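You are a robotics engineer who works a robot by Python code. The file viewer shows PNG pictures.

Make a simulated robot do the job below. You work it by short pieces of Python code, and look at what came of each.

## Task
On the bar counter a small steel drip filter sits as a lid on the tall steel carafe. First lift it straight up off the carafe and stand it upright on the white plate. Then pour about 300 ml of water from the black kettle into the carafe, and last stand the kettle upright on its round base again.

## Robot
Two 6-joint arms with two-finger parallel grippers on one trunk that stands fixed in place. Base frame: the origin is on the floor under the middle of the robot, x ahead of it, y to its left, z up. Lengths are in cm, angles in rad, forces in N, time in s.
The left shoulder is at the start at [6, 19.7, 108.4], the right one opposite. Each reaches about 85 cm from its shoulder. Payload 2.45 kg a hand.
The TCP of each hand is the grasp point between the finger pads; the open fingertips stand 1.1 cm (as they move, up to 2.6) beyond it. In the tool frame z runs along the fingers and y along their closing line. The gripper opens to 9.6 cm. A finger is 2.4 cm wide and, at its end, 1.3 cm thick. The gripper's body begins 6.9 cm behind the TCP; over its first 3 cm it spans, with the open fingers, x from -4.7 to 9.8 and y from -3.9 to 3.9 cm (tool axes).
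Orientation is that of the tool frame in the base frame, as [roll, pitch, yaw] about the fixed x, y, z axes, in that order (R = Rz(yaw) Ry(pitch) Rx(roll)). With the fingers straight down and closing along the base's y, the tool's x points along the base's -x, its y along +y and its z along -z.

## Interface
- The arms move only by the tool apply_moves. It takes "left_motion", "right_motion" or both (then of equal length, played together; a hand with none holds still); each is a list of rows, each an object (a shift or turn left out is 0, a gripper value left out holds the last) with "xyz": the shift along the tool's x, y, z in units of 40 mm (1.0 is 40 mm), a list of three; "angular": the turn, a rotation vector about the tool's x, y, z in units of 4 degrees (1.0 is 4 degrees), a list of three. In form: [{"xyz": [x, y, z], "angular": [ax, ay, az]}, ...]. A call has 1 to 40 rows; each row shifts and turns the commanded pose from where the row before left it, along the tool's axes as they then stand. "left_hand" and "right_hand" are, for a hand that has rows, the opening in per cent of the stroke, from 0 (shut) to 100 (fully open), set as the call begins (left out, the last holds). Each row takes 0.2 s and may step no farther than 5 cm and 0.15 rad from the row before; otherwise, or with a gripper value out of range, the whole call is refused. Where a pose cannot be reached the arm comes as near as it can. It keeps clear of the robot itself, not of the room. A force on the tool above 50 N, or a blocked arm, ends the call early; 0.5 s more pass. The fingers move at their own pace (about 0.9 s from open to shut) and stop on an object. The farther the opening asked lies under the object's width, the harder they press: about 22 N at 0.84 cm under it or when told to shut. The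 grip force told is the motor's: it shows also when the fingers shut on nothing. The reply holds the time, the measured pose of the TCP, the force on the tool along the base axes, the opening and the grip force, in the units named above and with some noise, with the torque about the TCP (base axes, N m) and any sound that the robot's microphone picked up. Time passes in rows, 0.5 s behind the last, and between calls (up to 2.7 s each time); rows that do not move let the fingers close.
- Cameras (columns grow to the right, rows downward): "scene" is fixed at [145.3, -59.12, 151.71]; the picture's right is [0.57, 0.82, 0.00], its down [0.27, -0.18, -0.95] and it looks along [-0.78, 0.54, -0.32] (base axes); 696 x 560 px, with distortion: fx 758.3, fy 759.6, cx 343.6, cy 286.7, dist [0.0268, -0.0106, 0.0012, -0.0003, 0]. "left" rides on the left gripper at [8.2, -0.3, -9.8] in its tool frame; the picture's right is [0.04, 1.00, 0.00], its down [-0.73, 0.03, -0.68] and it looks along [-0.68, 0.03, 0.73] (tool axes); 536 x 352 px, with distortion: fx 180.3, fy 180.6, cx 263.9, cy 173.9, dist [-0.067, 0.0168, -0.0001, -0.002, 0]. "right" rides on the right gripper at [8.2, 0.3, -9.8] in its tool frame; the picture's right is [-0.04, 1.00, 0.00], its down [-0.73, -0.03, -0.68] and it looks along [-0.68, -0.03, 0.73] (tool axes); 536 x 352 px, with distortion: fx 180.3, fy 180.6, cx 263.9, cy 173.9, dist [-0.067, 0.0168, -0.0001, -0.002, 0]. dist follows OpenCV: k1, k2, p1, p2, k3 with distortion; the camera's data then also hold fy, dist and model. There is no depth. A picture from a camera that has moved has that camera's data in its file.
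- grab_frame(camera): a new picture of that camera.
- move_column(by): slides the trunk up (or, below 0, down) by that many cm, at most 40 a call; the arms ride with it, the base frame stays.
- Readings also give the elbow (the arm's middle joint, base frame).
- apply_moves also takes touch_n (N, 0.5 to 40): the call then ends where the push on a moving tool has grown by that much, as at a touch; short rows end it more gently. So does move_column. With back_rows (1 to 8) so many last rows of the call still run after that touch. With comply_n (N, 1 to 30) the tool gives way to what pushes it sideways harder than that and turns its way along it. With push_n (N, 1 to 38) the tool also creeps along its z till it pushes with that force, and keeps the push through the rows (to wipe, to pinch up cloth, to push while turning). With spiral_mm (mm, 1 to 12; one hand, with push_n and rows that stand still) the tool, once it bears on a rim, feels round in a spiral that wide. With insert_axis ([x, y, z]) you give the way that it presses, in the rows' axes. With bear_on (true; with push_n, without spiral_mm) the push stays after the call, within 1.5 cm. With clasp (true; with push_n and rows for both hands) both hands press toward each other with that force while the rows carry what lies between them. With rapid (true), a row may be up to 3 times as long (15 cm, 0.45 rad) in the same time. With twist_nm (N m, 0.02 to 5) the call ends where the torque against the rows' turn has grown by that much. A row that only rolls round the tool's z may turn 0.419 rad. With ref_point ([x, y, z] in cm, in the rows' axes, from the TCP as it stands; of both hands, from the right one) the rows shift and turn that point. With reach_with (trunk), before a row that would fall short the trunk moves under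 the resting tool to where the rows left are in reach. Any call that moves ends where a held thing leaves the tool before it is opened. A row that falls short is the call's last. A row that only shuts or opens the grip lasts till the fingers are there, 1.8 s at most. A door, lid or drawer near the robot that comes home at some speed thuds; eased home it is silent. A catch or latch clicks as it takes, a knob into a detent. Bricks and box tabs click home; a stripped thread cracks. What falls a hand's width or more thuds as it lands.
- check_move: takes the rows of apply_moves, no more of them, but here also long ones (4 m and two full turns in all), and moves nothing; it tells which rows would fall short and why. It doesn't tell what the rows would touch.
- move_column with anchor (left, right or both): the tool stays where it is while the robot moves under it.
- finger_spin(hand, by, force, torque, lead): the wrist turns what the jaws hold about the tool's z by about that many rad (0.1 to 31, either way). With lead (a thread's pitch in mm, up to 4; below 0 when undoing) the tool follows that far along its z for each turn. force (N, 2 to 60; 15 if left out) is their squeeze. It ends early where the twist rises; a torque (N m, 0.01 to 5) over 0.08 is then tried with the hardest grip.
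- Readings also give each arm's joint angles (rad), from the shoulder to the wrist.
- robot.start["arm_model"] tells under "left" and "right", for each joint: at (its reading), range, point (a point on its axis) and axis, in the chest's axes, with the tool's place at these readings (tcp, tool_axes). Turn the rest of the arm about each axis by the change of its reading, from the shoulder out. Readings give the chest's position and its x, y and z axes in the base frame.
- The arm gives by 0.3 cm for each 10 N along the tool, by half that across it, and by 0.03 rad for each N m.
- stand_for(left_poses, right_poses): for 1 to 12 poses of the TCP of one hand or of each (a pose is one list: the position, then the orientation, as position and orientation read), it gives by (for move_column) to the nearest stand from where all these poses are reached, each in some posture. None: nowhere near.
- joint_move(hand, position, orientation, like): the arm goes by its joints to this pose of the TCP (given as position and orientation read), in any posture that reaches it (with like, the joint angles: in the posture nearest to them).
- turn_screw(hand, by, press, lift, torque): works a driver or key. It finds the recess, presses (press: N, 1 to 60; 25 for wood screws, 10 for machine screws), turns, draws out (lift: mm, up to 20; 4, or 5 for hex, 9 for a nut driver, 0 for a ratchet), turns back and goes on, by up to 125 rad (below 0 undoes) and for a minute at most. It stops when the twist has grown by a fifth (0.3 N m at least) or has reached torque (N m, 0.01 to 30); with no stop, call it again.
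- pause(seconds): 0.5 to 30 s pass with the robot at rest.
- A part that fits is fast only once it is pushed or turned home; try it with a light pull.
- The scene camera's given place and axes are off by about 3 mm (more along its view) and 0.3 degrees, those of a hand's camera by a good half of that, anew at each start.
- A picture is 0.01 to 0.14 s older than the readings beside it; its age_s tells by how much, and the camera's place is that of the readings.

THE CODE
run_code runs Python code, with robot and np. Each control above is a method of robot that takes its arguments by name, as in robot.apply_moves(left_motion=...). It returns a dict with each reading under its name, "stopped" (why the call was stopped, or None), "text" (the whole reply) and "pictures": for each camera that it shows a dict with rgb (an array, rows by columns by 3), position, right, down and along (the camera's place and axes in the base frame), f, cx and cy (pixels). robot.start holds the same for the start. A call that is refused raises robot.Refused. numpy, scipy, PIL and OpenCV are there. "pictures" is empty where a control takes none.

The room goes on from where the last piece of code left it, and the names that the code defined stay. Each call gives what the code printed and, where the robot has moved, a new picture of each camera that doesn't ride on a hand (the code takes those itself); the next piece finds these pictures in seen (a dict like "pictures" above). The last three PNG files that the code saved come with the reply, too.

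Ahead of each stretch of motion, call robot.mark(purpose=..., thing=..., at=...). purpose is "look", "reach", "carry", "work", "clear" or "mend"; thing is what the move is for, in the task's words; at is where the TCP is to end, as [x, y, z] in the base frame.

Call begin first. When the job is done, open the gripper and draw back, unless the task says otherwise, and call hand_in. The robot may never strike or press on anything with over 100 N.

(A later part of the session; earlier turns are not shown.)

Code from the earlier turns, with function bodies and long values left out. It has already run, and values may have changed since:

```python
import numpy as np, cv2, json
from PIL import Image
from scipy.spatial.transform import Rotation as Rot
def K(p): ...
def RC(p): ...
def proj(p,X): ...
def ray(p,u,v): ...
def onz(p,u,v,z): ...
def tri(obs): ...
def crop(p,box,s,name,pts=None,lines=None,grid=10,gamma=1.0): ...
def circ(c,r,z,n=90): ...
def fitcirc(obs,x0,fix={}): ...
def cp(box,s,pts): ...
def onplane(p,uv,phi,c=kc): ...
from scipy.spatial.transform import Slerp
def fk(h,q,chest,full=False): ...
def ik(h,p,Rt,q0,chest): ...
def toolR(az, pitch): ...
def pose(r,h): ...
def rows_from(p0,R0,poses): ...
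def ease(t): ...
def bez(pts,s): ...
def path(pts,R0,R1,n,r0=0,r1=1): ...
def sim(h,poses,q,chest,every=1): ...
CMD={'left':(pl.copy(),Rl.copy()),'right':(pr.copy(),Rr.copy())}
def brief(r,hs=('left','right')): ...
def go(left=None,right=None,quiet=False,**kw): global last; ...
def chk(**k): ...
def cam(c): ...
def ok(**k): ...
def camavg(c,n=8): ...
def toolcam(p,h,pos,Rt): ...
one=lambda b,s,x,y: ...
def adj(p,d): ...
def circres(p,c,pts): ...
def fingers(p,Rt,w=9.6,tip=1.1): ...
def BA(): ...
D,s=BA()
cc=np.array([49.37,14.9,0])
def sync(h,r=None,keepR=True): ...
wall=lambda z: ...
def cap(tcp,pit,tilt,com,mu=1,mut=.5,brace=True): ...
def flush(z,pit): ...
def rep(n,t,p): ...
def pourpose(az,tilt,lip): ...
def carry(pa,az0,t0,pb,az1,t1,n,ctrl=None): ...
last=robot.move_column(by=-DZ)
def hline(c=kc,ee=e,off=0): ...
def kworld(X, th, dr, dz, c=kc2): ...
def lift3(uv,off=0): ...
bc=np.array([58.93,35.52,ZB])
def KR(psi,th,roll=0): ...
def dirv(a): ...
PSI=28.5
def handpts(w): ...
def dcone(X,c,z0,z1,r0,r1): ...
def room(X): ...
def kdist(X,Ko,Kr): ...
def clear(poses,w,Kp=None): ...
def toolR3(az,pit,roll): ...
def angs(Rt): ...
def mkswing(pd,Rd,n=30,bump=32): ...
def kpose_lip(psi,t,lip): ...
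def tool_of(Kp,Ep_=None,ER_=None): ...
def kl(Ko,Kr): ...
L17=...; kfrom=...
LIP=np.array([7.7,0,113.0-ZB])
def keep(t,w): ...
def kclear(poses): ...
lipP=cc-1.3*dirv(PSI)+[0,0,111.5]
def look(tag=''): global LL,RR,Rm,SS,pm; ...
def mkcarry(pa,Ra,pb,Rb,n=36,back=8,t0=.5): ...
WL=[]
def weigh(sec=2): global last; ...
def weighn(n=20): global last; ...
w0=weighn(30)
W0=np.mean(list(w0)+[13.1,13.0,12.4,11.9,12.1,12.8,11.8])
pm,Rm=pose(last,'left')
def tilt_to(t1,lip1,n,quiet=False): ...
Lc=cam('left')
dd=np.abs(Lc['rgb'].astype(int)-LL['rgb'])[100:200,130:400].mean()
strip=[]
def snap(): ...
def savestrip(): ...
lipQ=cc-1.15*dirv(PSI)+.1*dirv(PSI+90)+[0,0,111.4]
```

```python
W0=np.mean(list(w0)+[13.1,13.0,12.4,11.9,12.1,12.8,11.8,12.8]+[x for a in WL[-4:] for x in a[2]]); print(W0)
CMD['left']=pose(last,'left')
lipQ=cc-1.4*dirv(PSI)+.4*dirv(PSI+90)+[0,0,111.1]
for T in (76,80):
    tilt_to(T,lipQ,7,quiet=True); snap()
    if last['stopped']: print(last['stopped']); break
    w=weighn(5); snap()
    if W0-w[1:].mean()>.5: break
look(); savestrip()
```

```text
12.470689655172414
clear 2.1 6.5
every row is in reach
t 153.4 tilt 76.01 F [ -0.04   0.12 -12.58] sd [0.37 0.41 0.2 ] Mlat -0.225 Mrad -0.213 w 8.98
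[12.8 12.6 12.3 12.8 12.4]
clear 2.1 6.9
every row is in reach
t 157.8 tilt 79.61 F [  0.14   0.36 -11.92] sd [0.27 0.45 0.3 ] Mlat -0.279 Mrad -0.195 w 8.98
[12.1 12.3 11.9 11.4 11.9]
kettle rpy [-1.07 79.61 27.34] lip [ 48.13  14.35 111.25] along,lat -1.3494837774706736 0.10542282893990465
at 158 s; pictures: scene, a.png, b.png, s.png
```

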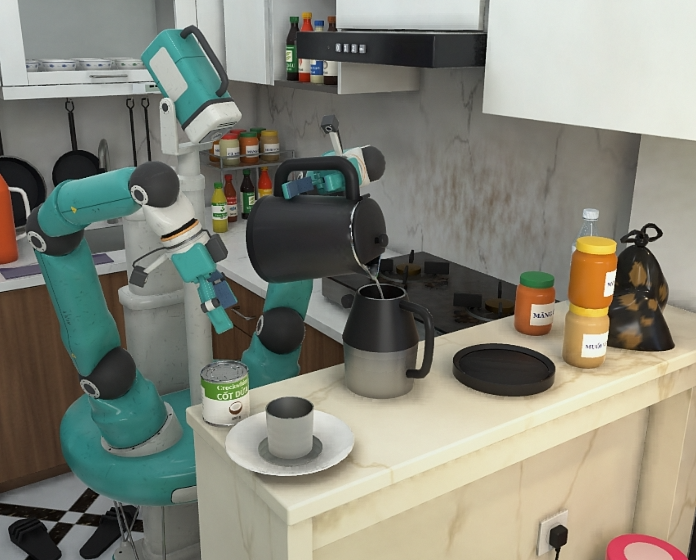

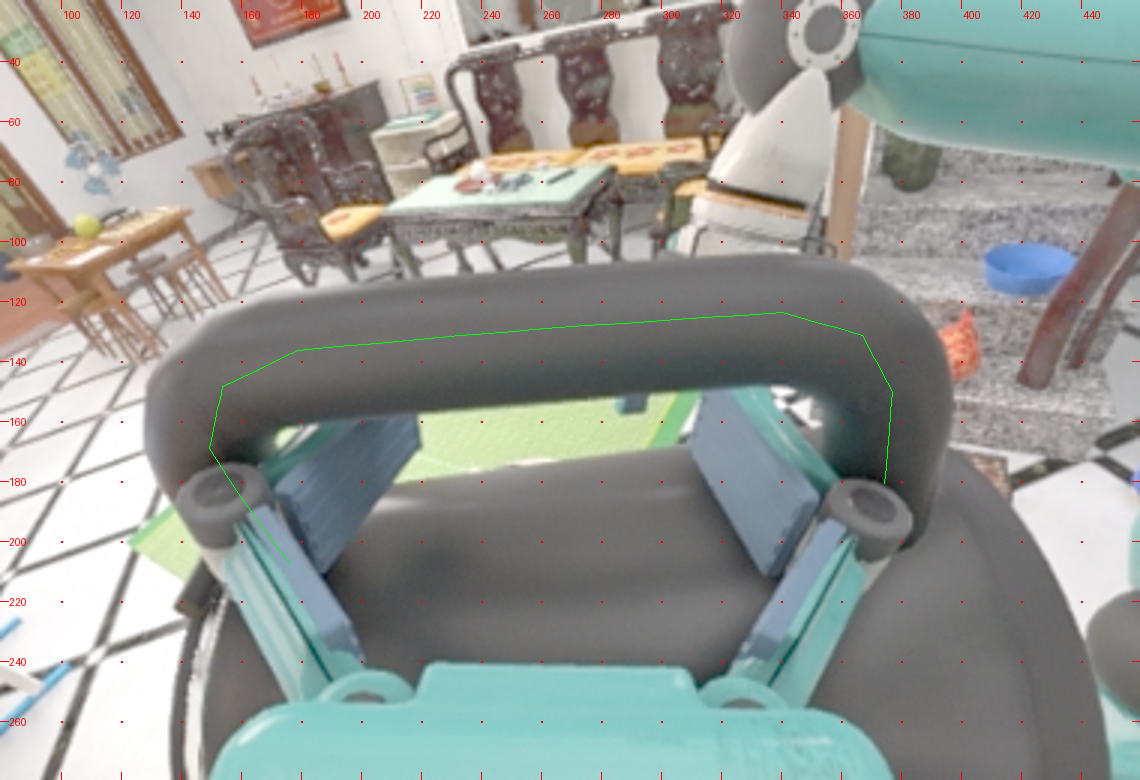

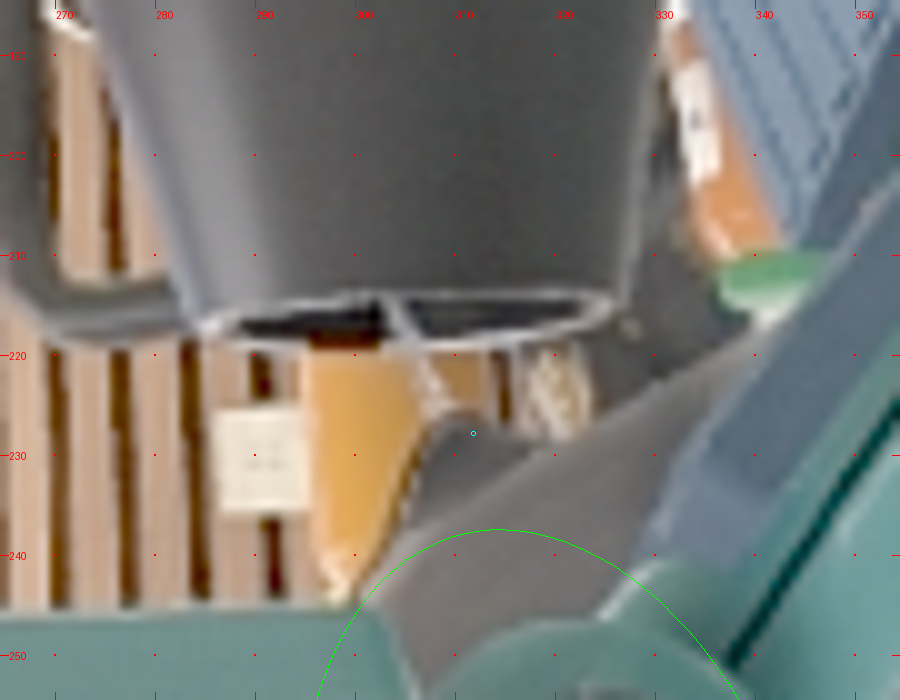

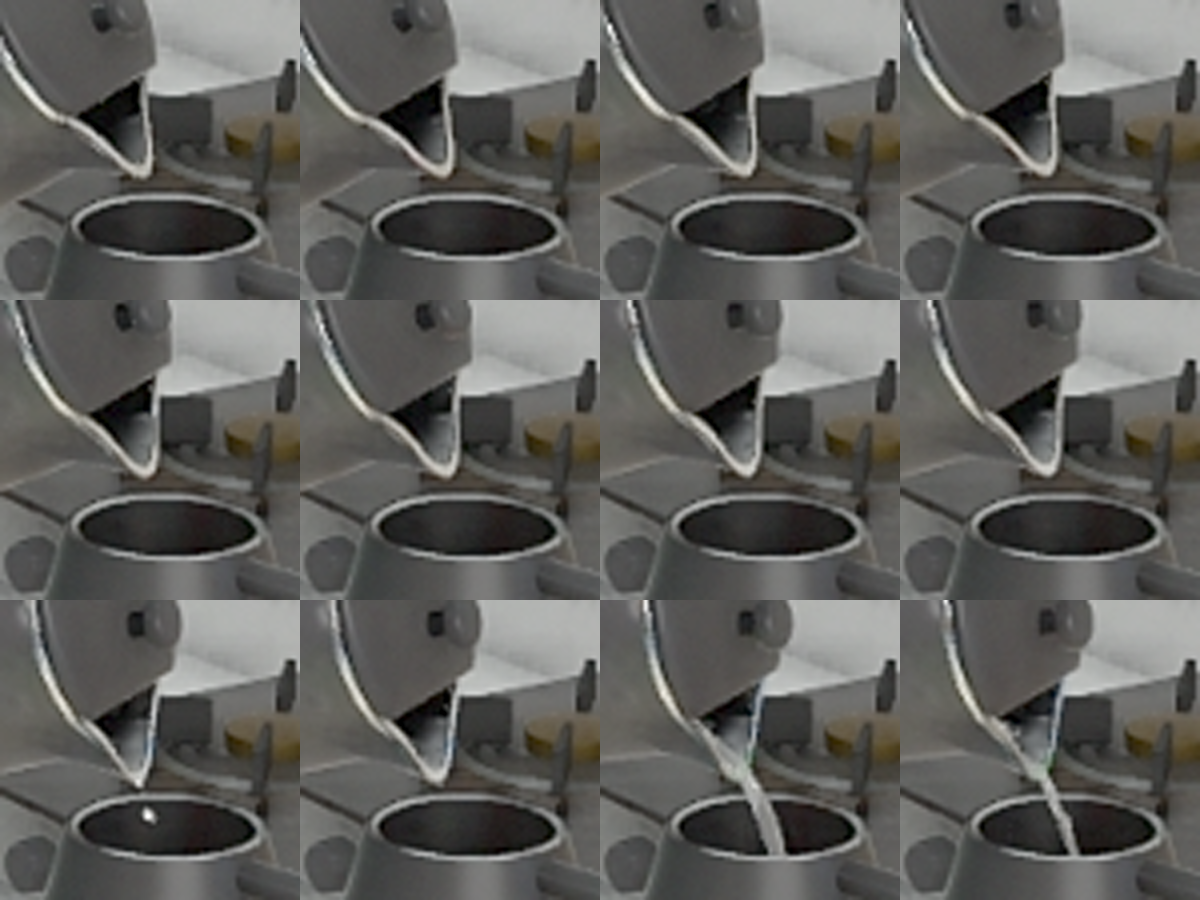

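```python
print([(t,round(keep(76,(5.65,19.7))-keep(t,(5.65,19.7)))) for t in (79.6,82,83,84,85)])
tilt_to(83.2,lipQ,9,quiet=True); snap()
for k in range(3):
    w=weighn(8); snap()
    if W0-w[-5:].mean()>2.9: break
if W0-w[-5:].mean()>2.9:
    tilt_to(76,lipQ,5,quiet=True); snap()
look(); savestrip()
```

```text
[(79.6, 153), (82, 247), (83, 284), (84, 320), (85, 355)]
clear 2.1 7.0
every row is in reach
t 167.1 tilt 82.97 F [  0.23   0.01 -11.25] sd [0.38 0.54 0.44] Mlat -0.315 Mrad -0.185 w 9.05
[10.7 11.9 11.1 10.8 11.5 11.4 11.8 10.8]
t 171.4 tilt 82.97 F [ -0.3    0.29 -10.78] sd [0.51 0.38 0.6 ] Mlat -0.312 Mrad -0.192 w 9.05
[11.9 10.5 11.2 11.1 11.   9.9 10.2 10.4]
t 175.6 tilt 82.97 F [ -0.12  -0.03 -10.61] sd [0.75 0.44 0.64] Mlat -0.331 Mrad -0.190 w 9.05
[11.  10.1 11.1 10.4 11.7 10.9 10.1  9.6]
kettle rpy [ 0.4  82.97 29.01] lip [ 47.99  14.44 111.23] along,lat -1.4314208608297305 0.25191594774860093
at 176 s; pictures: scene, a.png, b.png, s.png
```

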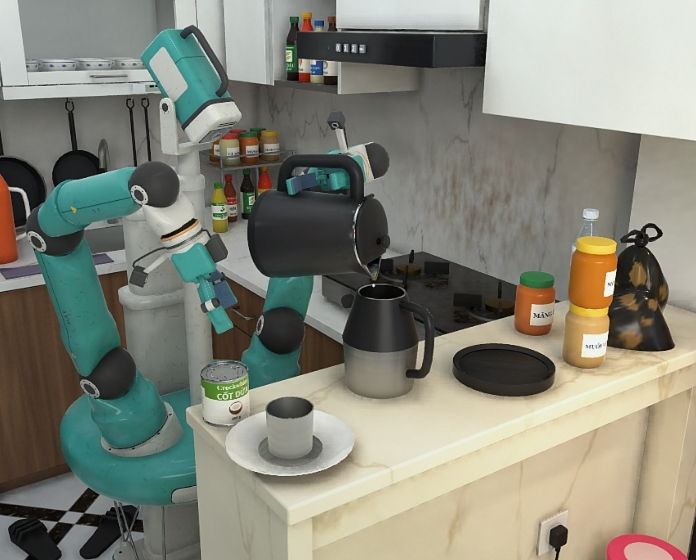

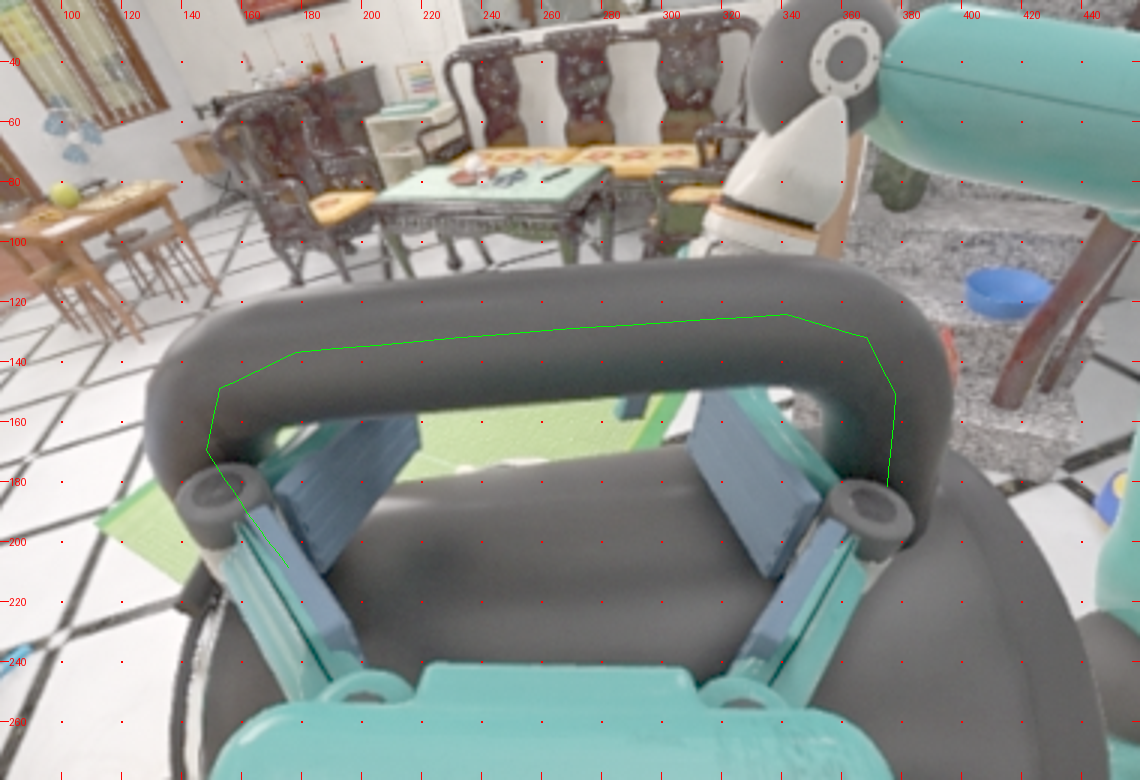

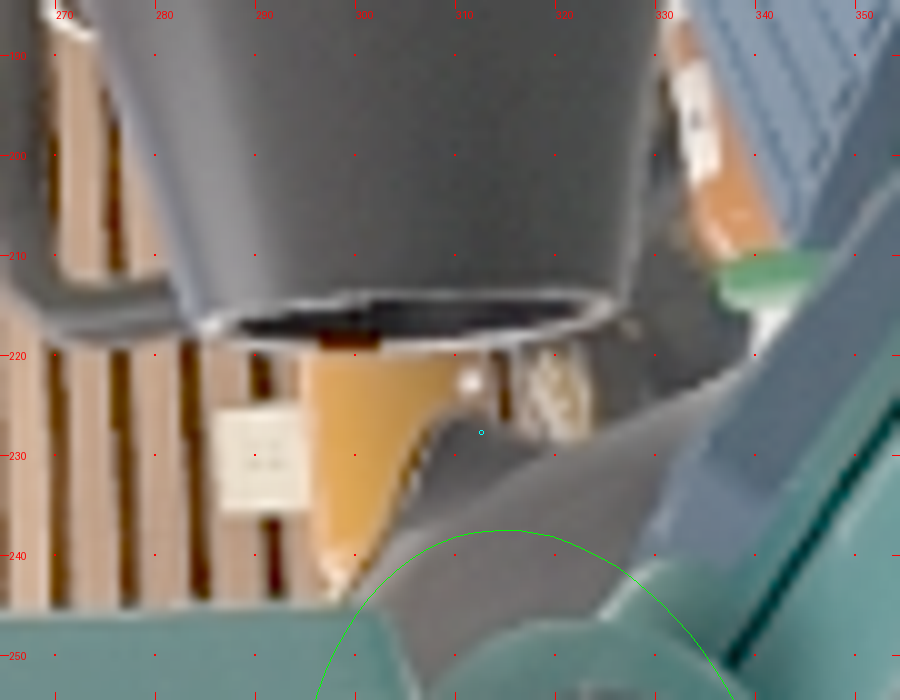

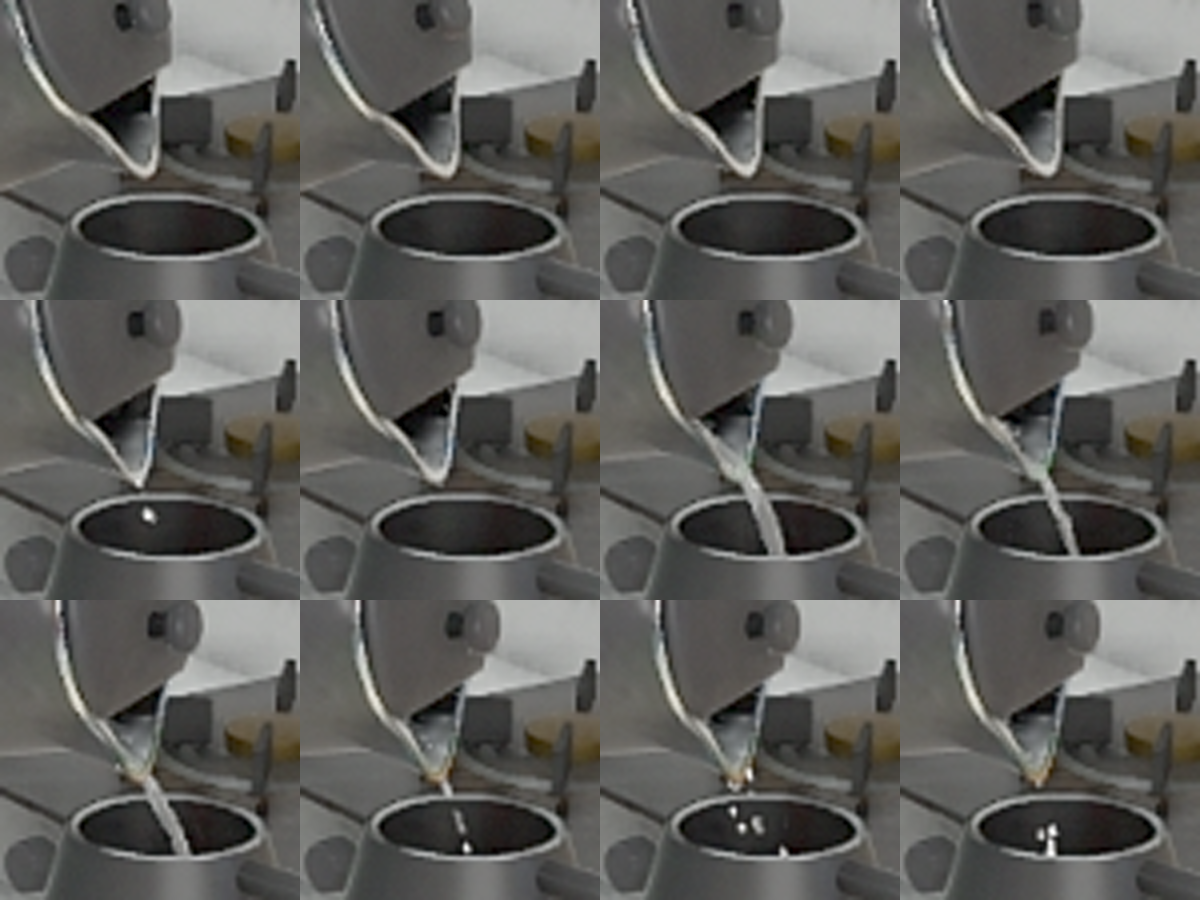

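```python
tilt_to(86.9,lipQ,7,quiet=True); snap()
for k in range(4):
    w=weighn(10); snap()
    if W0-w[-7:].mean()>3.15: break
if W0-w[-7:].mean()>3.15:
    tilt_to(80,lipQ,5,quiet=True); snap()
look(); savestrip()
```

```text
clear 2.1 7.3
every row is in reach
t 185.5 tilt 86.67 F [  0.11  -0.23 -10.31] sd [0.41 0.58 0.47] Mlat -0.352 Mrad -0.178 w 9.05
[10.7 10.3 11.2 10.  10.1 10.5 10.8 10.1  9.5  9.9]
t 190.8 tilt 86.67 F [  0.01   0.06 -10.35] sd [0.49 0.35 0.39] Mlat -0.337 Mrad -0.176 w 9.05
[ 9.8 10.3 10.2 10.3 10.2 10.5 10.1 10.7 10.1 11.3]
t 196.1 tilt 86.67 F [ 0.12 -0.28 -9.89] sd [0.52 0.68 0.49] Mlat -0.339 Mrad -0.178 w 9.05
[10.5  9.8  8.9  9.9  9.6 10.5 10.3  9.3  9.9 10.2]
t 201.2 tilt 86.67 F [  0.19   0.18 -10.05] sd [0.58 0.32 0.31] Mlat -0.344 Mrad -0.169 w 9.07
[10.  10.8  9.6  9.7 10.1 10.1 10.  10.   9.9 10.3]
kettle rpy [ 2.28 86.67 30.88] lip [ 47.96  14.47 111.16] along,lat -1.4440204009301094 0.2947328147050455
at 201 s; pictures: scene, a.png, b.png, s.png
```

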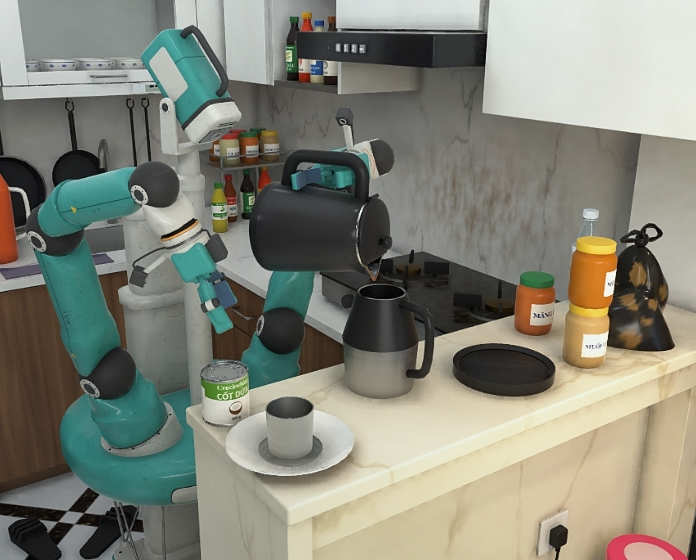

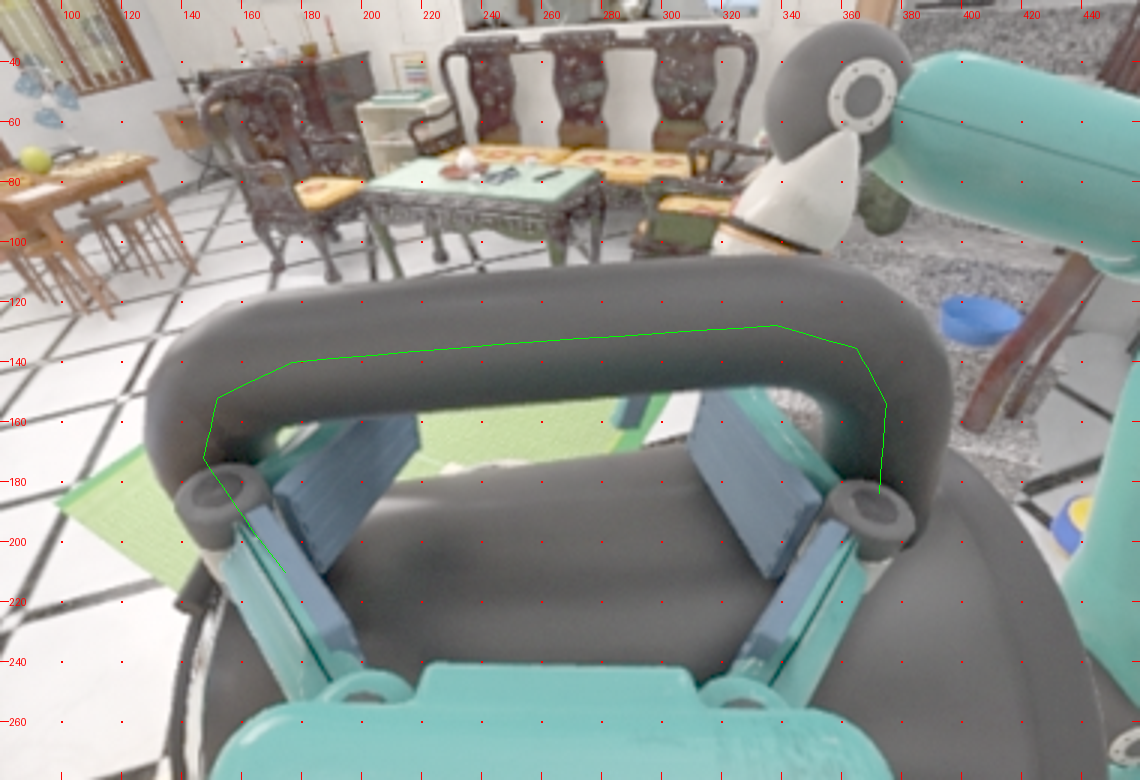

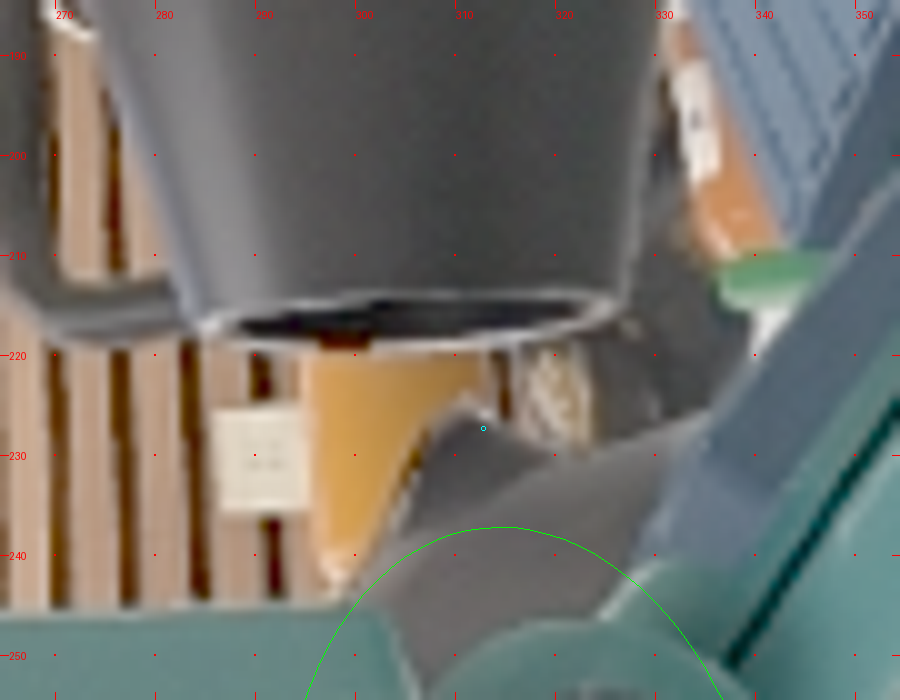

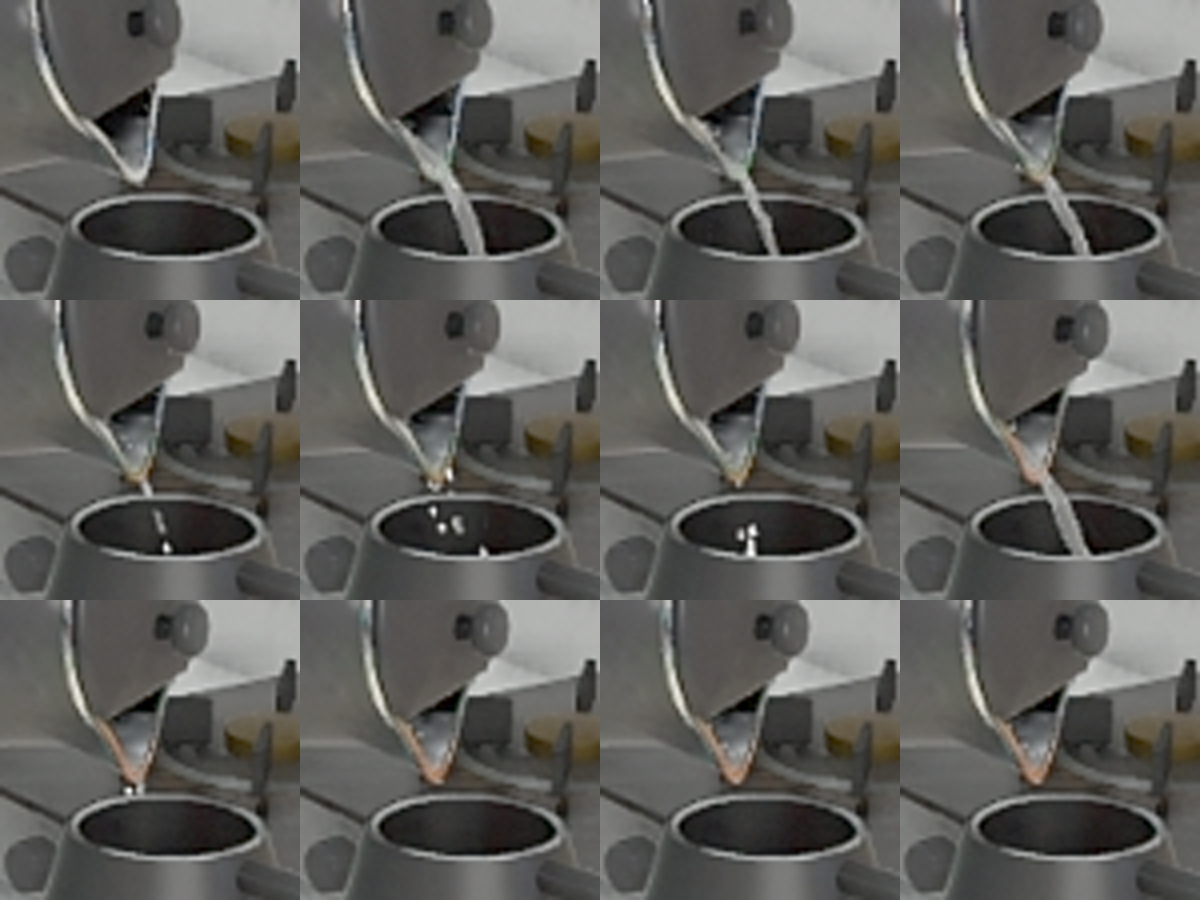

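```python
def tilt_of(Kr_): return np.degrees(np.arctan2(Kr_[:,2]@dirv(PSI),Kr_[2,2]))
def tilt_path(t1,lip1,n):
    Ko_,Kr_=kfrom(*CMD['left']); l0=Ko_+Kr_@LIP; sl=Slerp([0,1],Rot.from_matrix([Kr_,KR(PSI,t1)])); ps=[]
    for i in range(1,n+1):
        a=min(1,.5*ease(i/n)+.5*i/n); K_=sl(float(a)).as_matrix(); ps.append(tool_of((l0+(np.array(lip1)-l0)*a-K_@LIP,K_)))
    return ps
def tilt_to(t1,lip1,n,quiet=False):
    ps=tilt_path(t1,lip1,n); c_=kclear(ps); print('clear',round(c_['carafe'].min(),1),round(c_['rhand'].min(),1))
    if c_['carafe'].min()>1 and ok(left=ps):
        robot.mark(purpose='work',thing='black kettle',at=[float(v) for v in ps[-1][0]])
        go(left=ps,quiet=quiet)
tilt_to(90.2,lipQ,6,quiet=True); snap()
ww=[]
for k in range(4):
    ww+=list(weighn(12)); snap()
print('tilt',tilt_of(kfrom(*pose(last,'left'))[1]),'W',np.mean(ww[8:]),'ml',(W0-np.mean(ww[8:]))/9.81*1000)
look(); savestrip()
```

```text
clear 2.1 7.6
every row is in reach
t 208.9 tilt 89.85 F [ 0.09  0.1  -9.81] sd [0.57 0.45 0.47] Mlat -0.350 Mrad -0.186 w 9.16
[ 9.6 10.   9.1  9.7  9.7  9.8 10.5  9.5  9.2  9.7 10.8 10.1]
t 215.2 tilt 89.85 F [ 0.22  0.   -9.4 ] sd [0.4  0.58 0.41] Mlat -0.363 Mrad -0.171 w 9.16
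[9.6 9.6 9.5 9.3 9.8 8.9 8.9 9.5 9.8 9.5 8.5 9.9]
t 221.6 tilt 89.85 F [ 0.3  -0.16 -9.56] sd [0.59 0.36 0.62] Mlat -0.356 Mrad -0.174 w 9.16
[10.  10.2  8.6  9.4  9.3  9.4  9.5 10.   9.2  8.9  9.2 11. ]
t 228.0 tilt 89.85 F [-0.03 -0.08 -9.57] sd [0.61 0.48 0.46] Mlat -0.351 Mrad -0.189 w 9.16
[ 9.8  9.9  9.1  9.1 10.7  9.4  9.   9.9  9.7  9.4  9.2  9.6]
tilt 89.88598375399249 W 9.5525 ml 297.470912861612
kettle rpy [-38.92  89.85 -10.42] lip [ 48.14  14.31 111.27] along,lat -1.363520894986852 0.07368565600195014
at 228 s; pictures: scene, a.png, b.png, s.png
```

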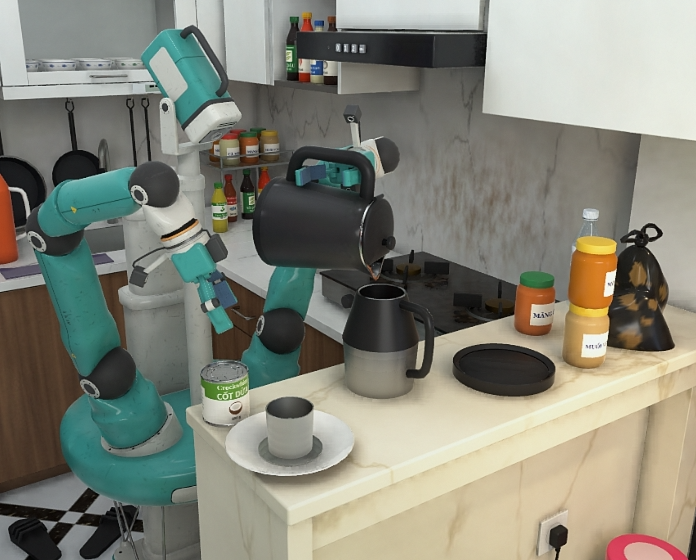

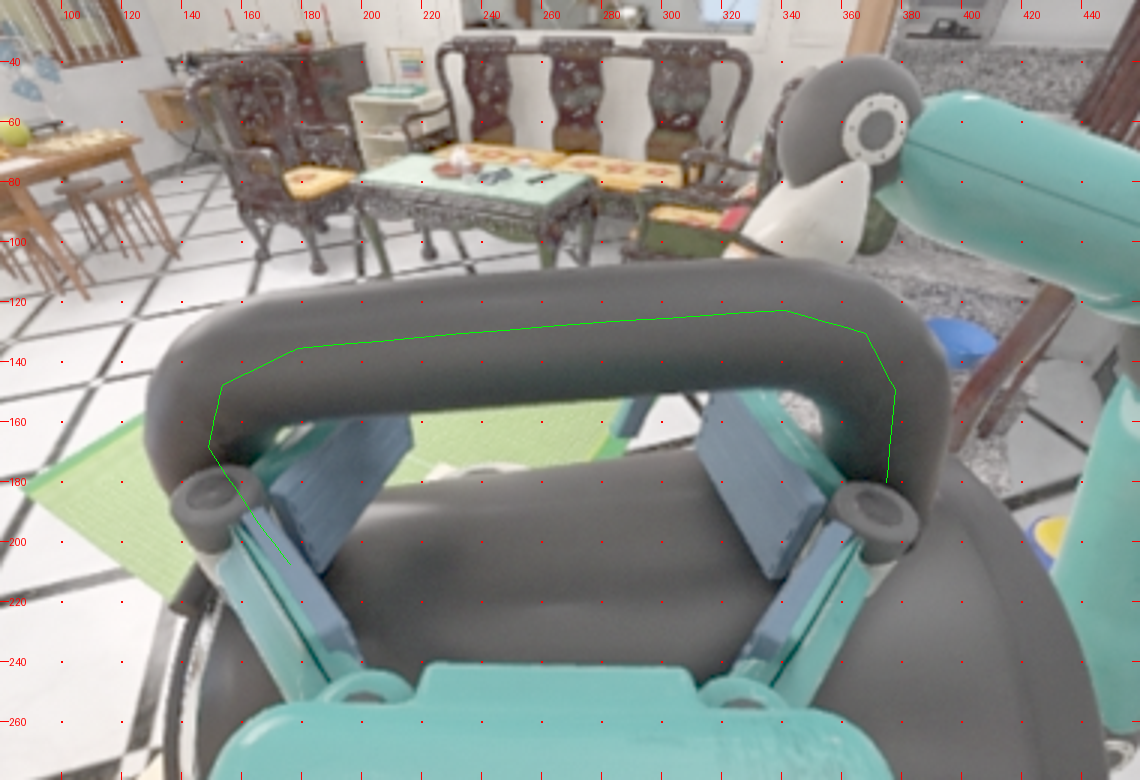

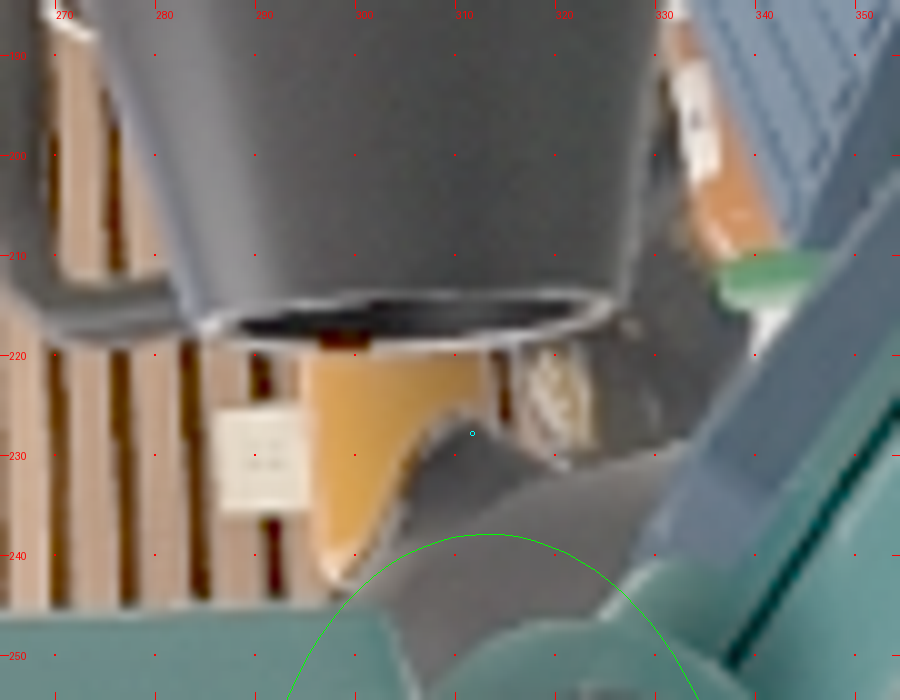

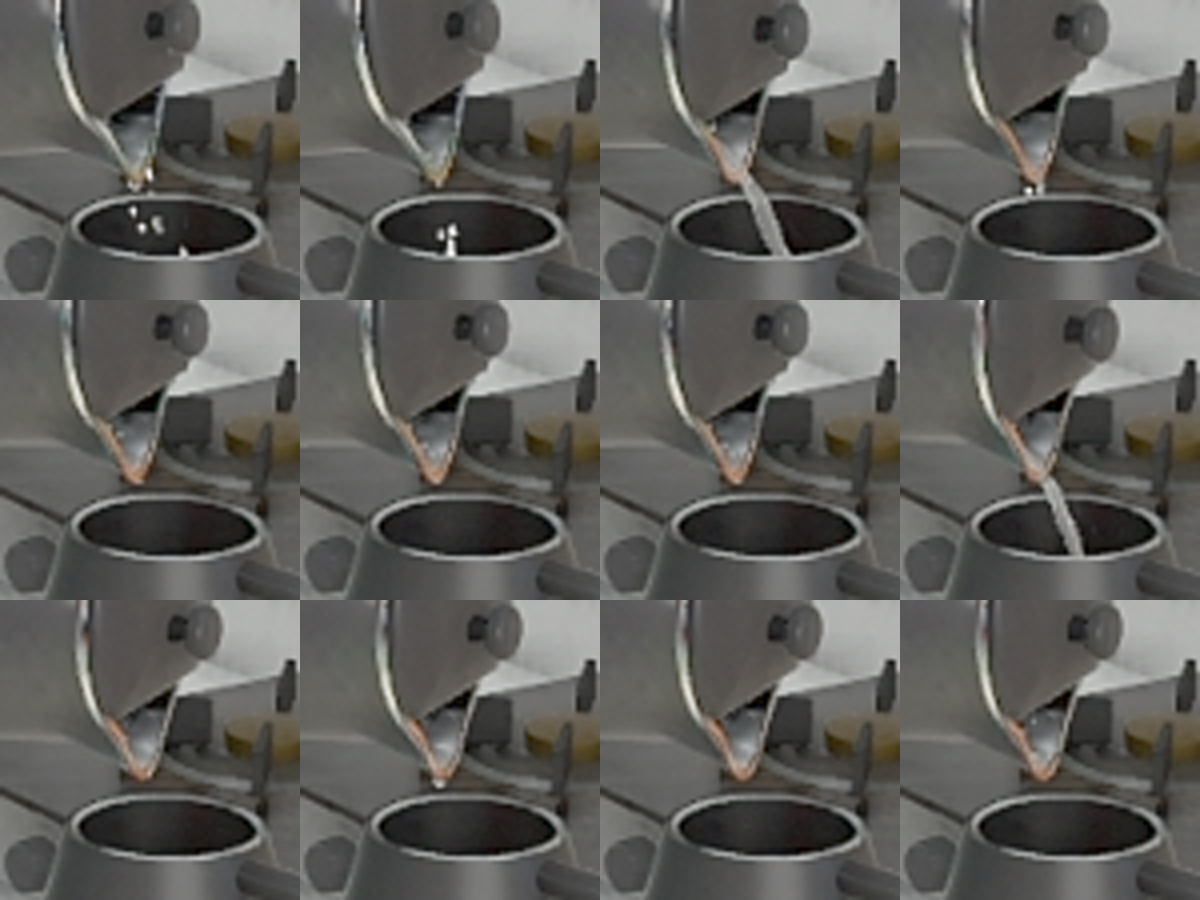

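```python
pm,Rm=pose(last,'left'); CMD['left']=(pm,Rm)
PF=26.5
pb,Rb=tool_of((bc+[0,0,2.8],KR(PF,-1.3)))
def mkback(n,back,up):
    out=[]; sl=Slerp([0,1],Rot.from_matrix([Rm,Rb]))
    for i in range(1,n+1):
        s_=i/n; out.append((bez([pm,pm-back*dirv(PSI)+[0,0,up],[35,10,132+up],[50.5,31,127],pb],ease(s_)),sl(float(ease(s_/.55))).as_matrix()))
    return out
for back,up in ((8,0),(9,1),(10,2),(12,2),(12,3),(14,4)):
    c_=kclear(mkback(120,back,up)); print(back,up,{k:round(float(v.min()),1) for k,v in c_.items()}, round(c_['carafe'][12:].min(),1))
    if c_['carafe'][12:].min()>2.8: break
bk=mkback(40,back,up); print(kclear(bk)['carafe']); print({k:round(float(v.min()),1) for k,v in clear(bk,9.2).items()})
print('max turn',max(np.linalg.norm(r['angular'])*4 for r in rows_from(pm,Rm,bk)))
if c_['carafe'][12:].min()>2.8 and c_['carafe'].min()>2 and c_['rhand'].min()>4 and ok(left=bk):
    robot.mark(purpose='carry',thing='black kettle',at=[float(v) for v in pb-[0,0,2.8]])
    go(left=bk)
    pm,Rm=pose(last,'left'); Ko_,Kr_=kfrom(pm,Rm); print(Ko_-bc,Rot.from_matrix(Kr_).as_euler('xyz',degrees=True))
    S20=adj(cam('scene'),D['mscene']); L20=adj(cam('left'),D['mleft'])
    crop(S20,(410,210,570,400),6,'c.png',lines=kl(Ko_,Kr_)+[circ(bc,8.94,94.23)],gamma=.45)
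    crop(L20,(100,20,536,352),3,'a.png',lines=kl(Ko_,Kr_)[:3]+[circ(bc,8.94,94.23)],gamma=.5,grid=20)
    crop(adj(L17,D['mleft']),(100,20,536,352),3,'b.png',lines=[circ(bc,8.94,94.23)],gamma=.5,grid=20)
```

```text
8 0 {'carafe': 1.4, 'chandle': 4.7, 'jar': 10.4, 'stack': 5.1, 'bottle': 30.0, 'can': 16.3, 'base': 1.7, 'counter': 4.1, 'rhand': 7.3, 'xmin': 27.0} 1.4
9 1 {'carafe': 2.2, 'chandle': 4.8, 'jar': 10.4, 'stack': 5.1, 'bottle': 30.0, 'can': 16.5, 'base': 1.7, 'counter': 4.1, 'rhand': 7.3, 'xmin': 27.0} 2.2
10 2 {'carafe': 2.3, 'chandle': 5.0, 'jar': 10.4, 'stack': 5.1, 'bottle': 30.0, 'can': 16.7, 'base': 1.7, 'counter': 4.1, 'rhand': 7.3, 'xmin': 26.8} 2.9
[2.36 2.61 3.04 3.69 4.56 5.17 5.47 5.62 5.62 5.34 4.75 3.83 2.9  3.63 4.88 6.09 7.17 8.09 8.71 8.87 8.44 7.7  6.78 5.73 4.73 4.36 4.83 5.86 6.61
 7.13 7.37 7.33 7.5  7.8  8.08 8.24 8.33 8.31 8.25 8.23]
{'carafe': 7.2, 'chandle': 10.5, 'jar': 3.9, 'stack': 11.8, 'bottle': 18.9, 'can': 29.0, 'base': 6.4, 'counter': 8.8}
max turn 6.489664253346339
every row is in reach
t 239.1 stopped None chest [0.09, -0.03, 86.26]
  left [51.14, 30.15, 106.89] [-1.572, 0.06, -2.662] F [-0.4, 0.6, -9.9] M [-0.45, 0.49, -0.01] w 9.16 0.0 q [0.545, 0.264, 0.0, 1.489, 1.258, 1.553, -0.414]
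  > left joints allow a turn about the tool's z of: [2.443, -3.316]
[-0.77  0.08  2.32] [ 0.09  0.81 26.48]
at 239 s; pictures: scene, c.png, a.png, b.png
```

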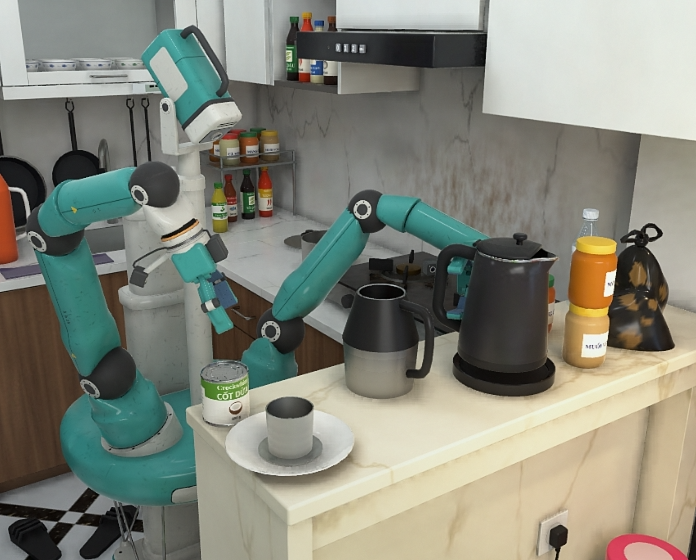

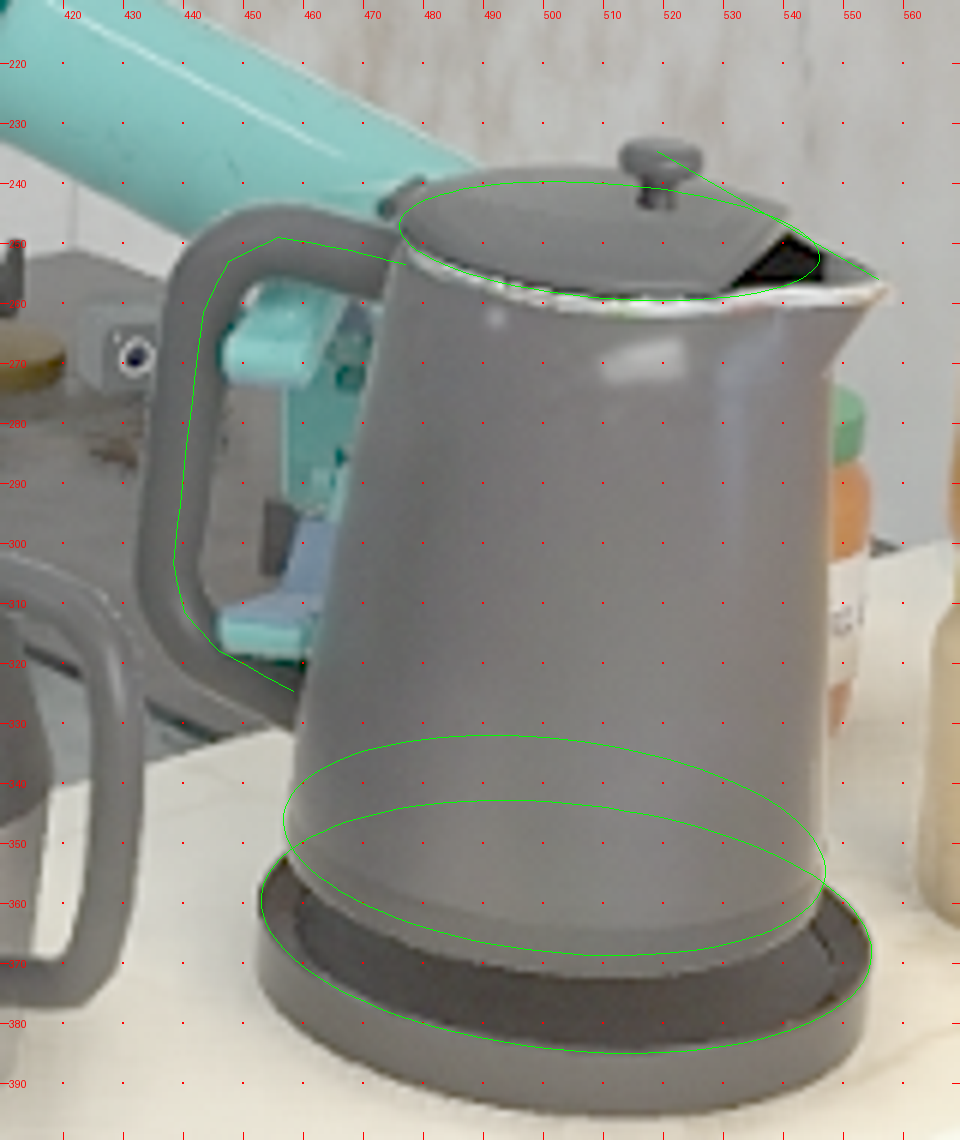

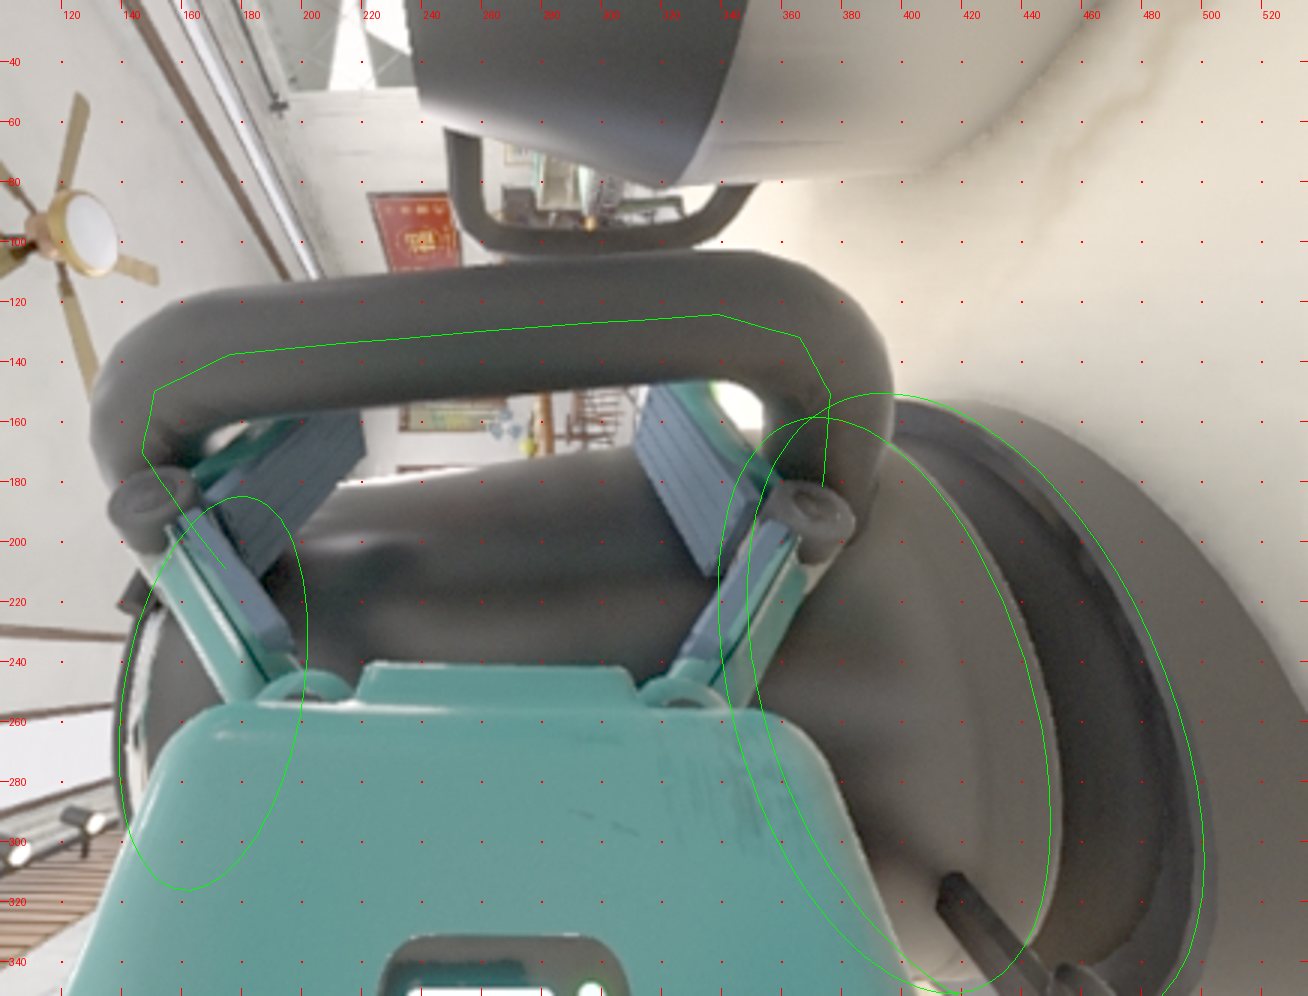

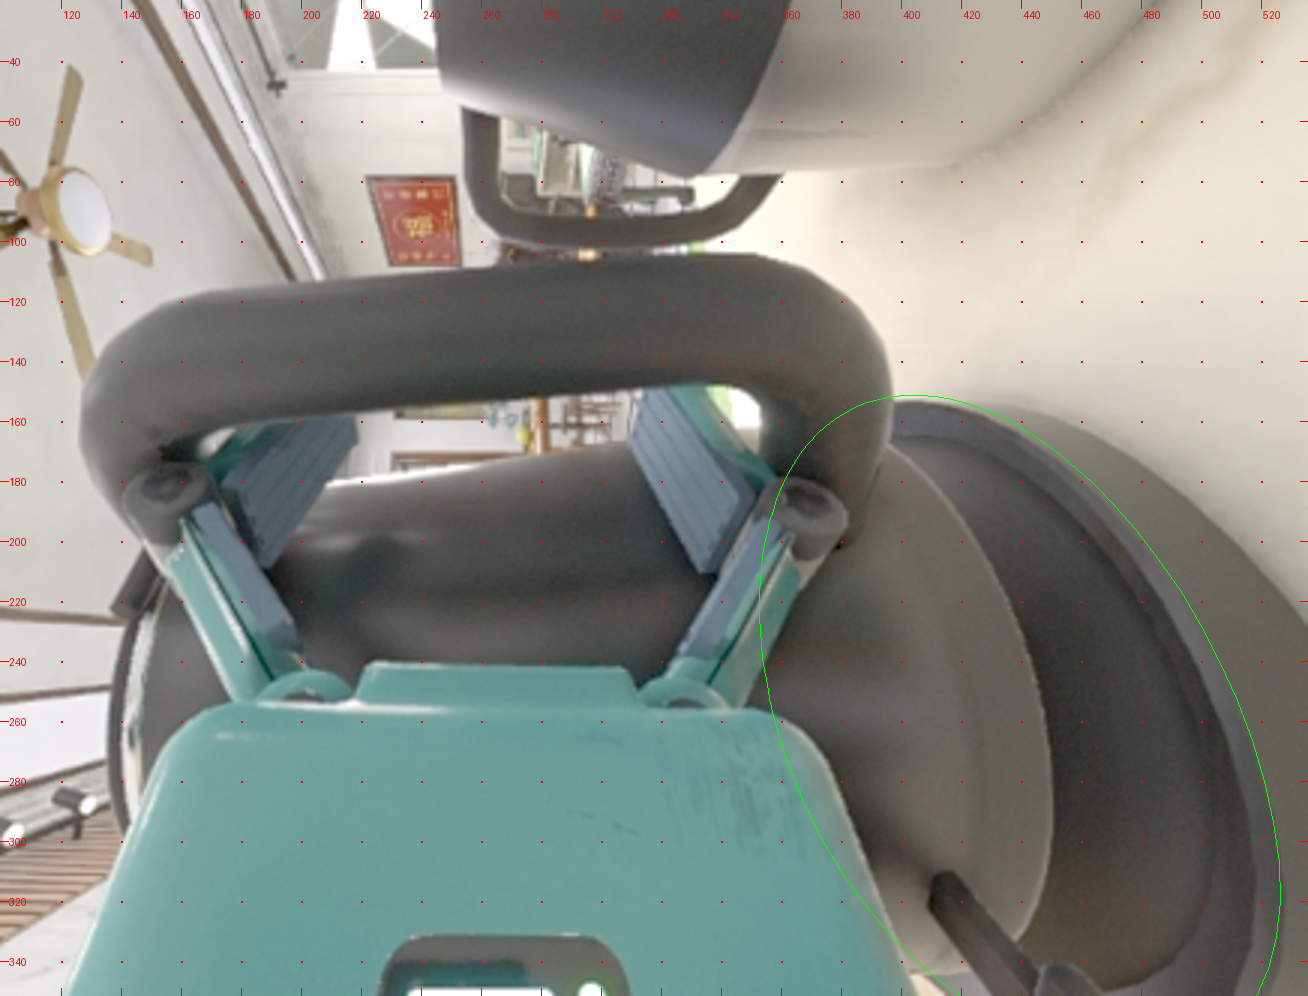

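```python
pm,Rm=pose(last,'left'); CMD['left']=(pm,Rm); Ko_,Kr_=kfrom(pm,Rm)
zs=[.05,.15,.3,.5,.75,1.0,1.25,1.5,1.7,1.85]+list(np.arange(2.0,2.95,.12))
ps=[]
for i,z in enumerate(zs):
    a=ease((i+1)/4); ps.append(tool_of((Ko_+[.72*a,0,-z],Kr_@KR(0,-.7*a))))
if ok(left=ps):
    robot.mark(purpose='carry',thing='black kettle',at=[51.7,30.1,104.6])
    go(left=ps,touch_n=7.5)
    pm,Rm=pose(last,'left'); Ko_,Kr_=kfrom(pm,Rm); print(Ko_-bc,Rot.from_matrix(Kr_).as_euler('xyz',degrees=True))
    S21=adj(cam('scene'),D['mscene']); L21=adj(cam('left'),D['mleft'])
    crop(S21,(410,230,570,400),6,'c.png',lines=kl(bc,KR(PF,0))+[circ(bc,8.94,94.23)],gamma=.45)
    crop(L21,(100,20,536,352),3,'a.png',gamma=.5,grid=20)
```

```text
every row is in reach
t 243.5 stopped stopped in row 18 (left hand): the force on the tool changed by as much as was asked; the commanded pose now lies on the row's line, as far along as the tool got chest [0.02, 0.01, 86.25]
  left [51.85, 29.88, 104.59] [-1.569, 0.084, -2.661] F [-0.4, 0.3, 0.8] M [-0.34, 0.27, 0.0] w 9.16 0.0 q [0.55, 0.295, 0.0, 1.522, 1.262, 1.539, -0.499]
  > left joints allow a turn about the tool's z of: [2.443, -3.491]
  > stopped in row 18 (left hand): the force on the tool changed by as much as was asked; the commanded pose now lies on the row's line, as far along as the tool got
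[ 0.19 -0.09  0.22] [-0.06 -0.56 26.53]
at 243 s; pictures: scene, c.png, a.png
```

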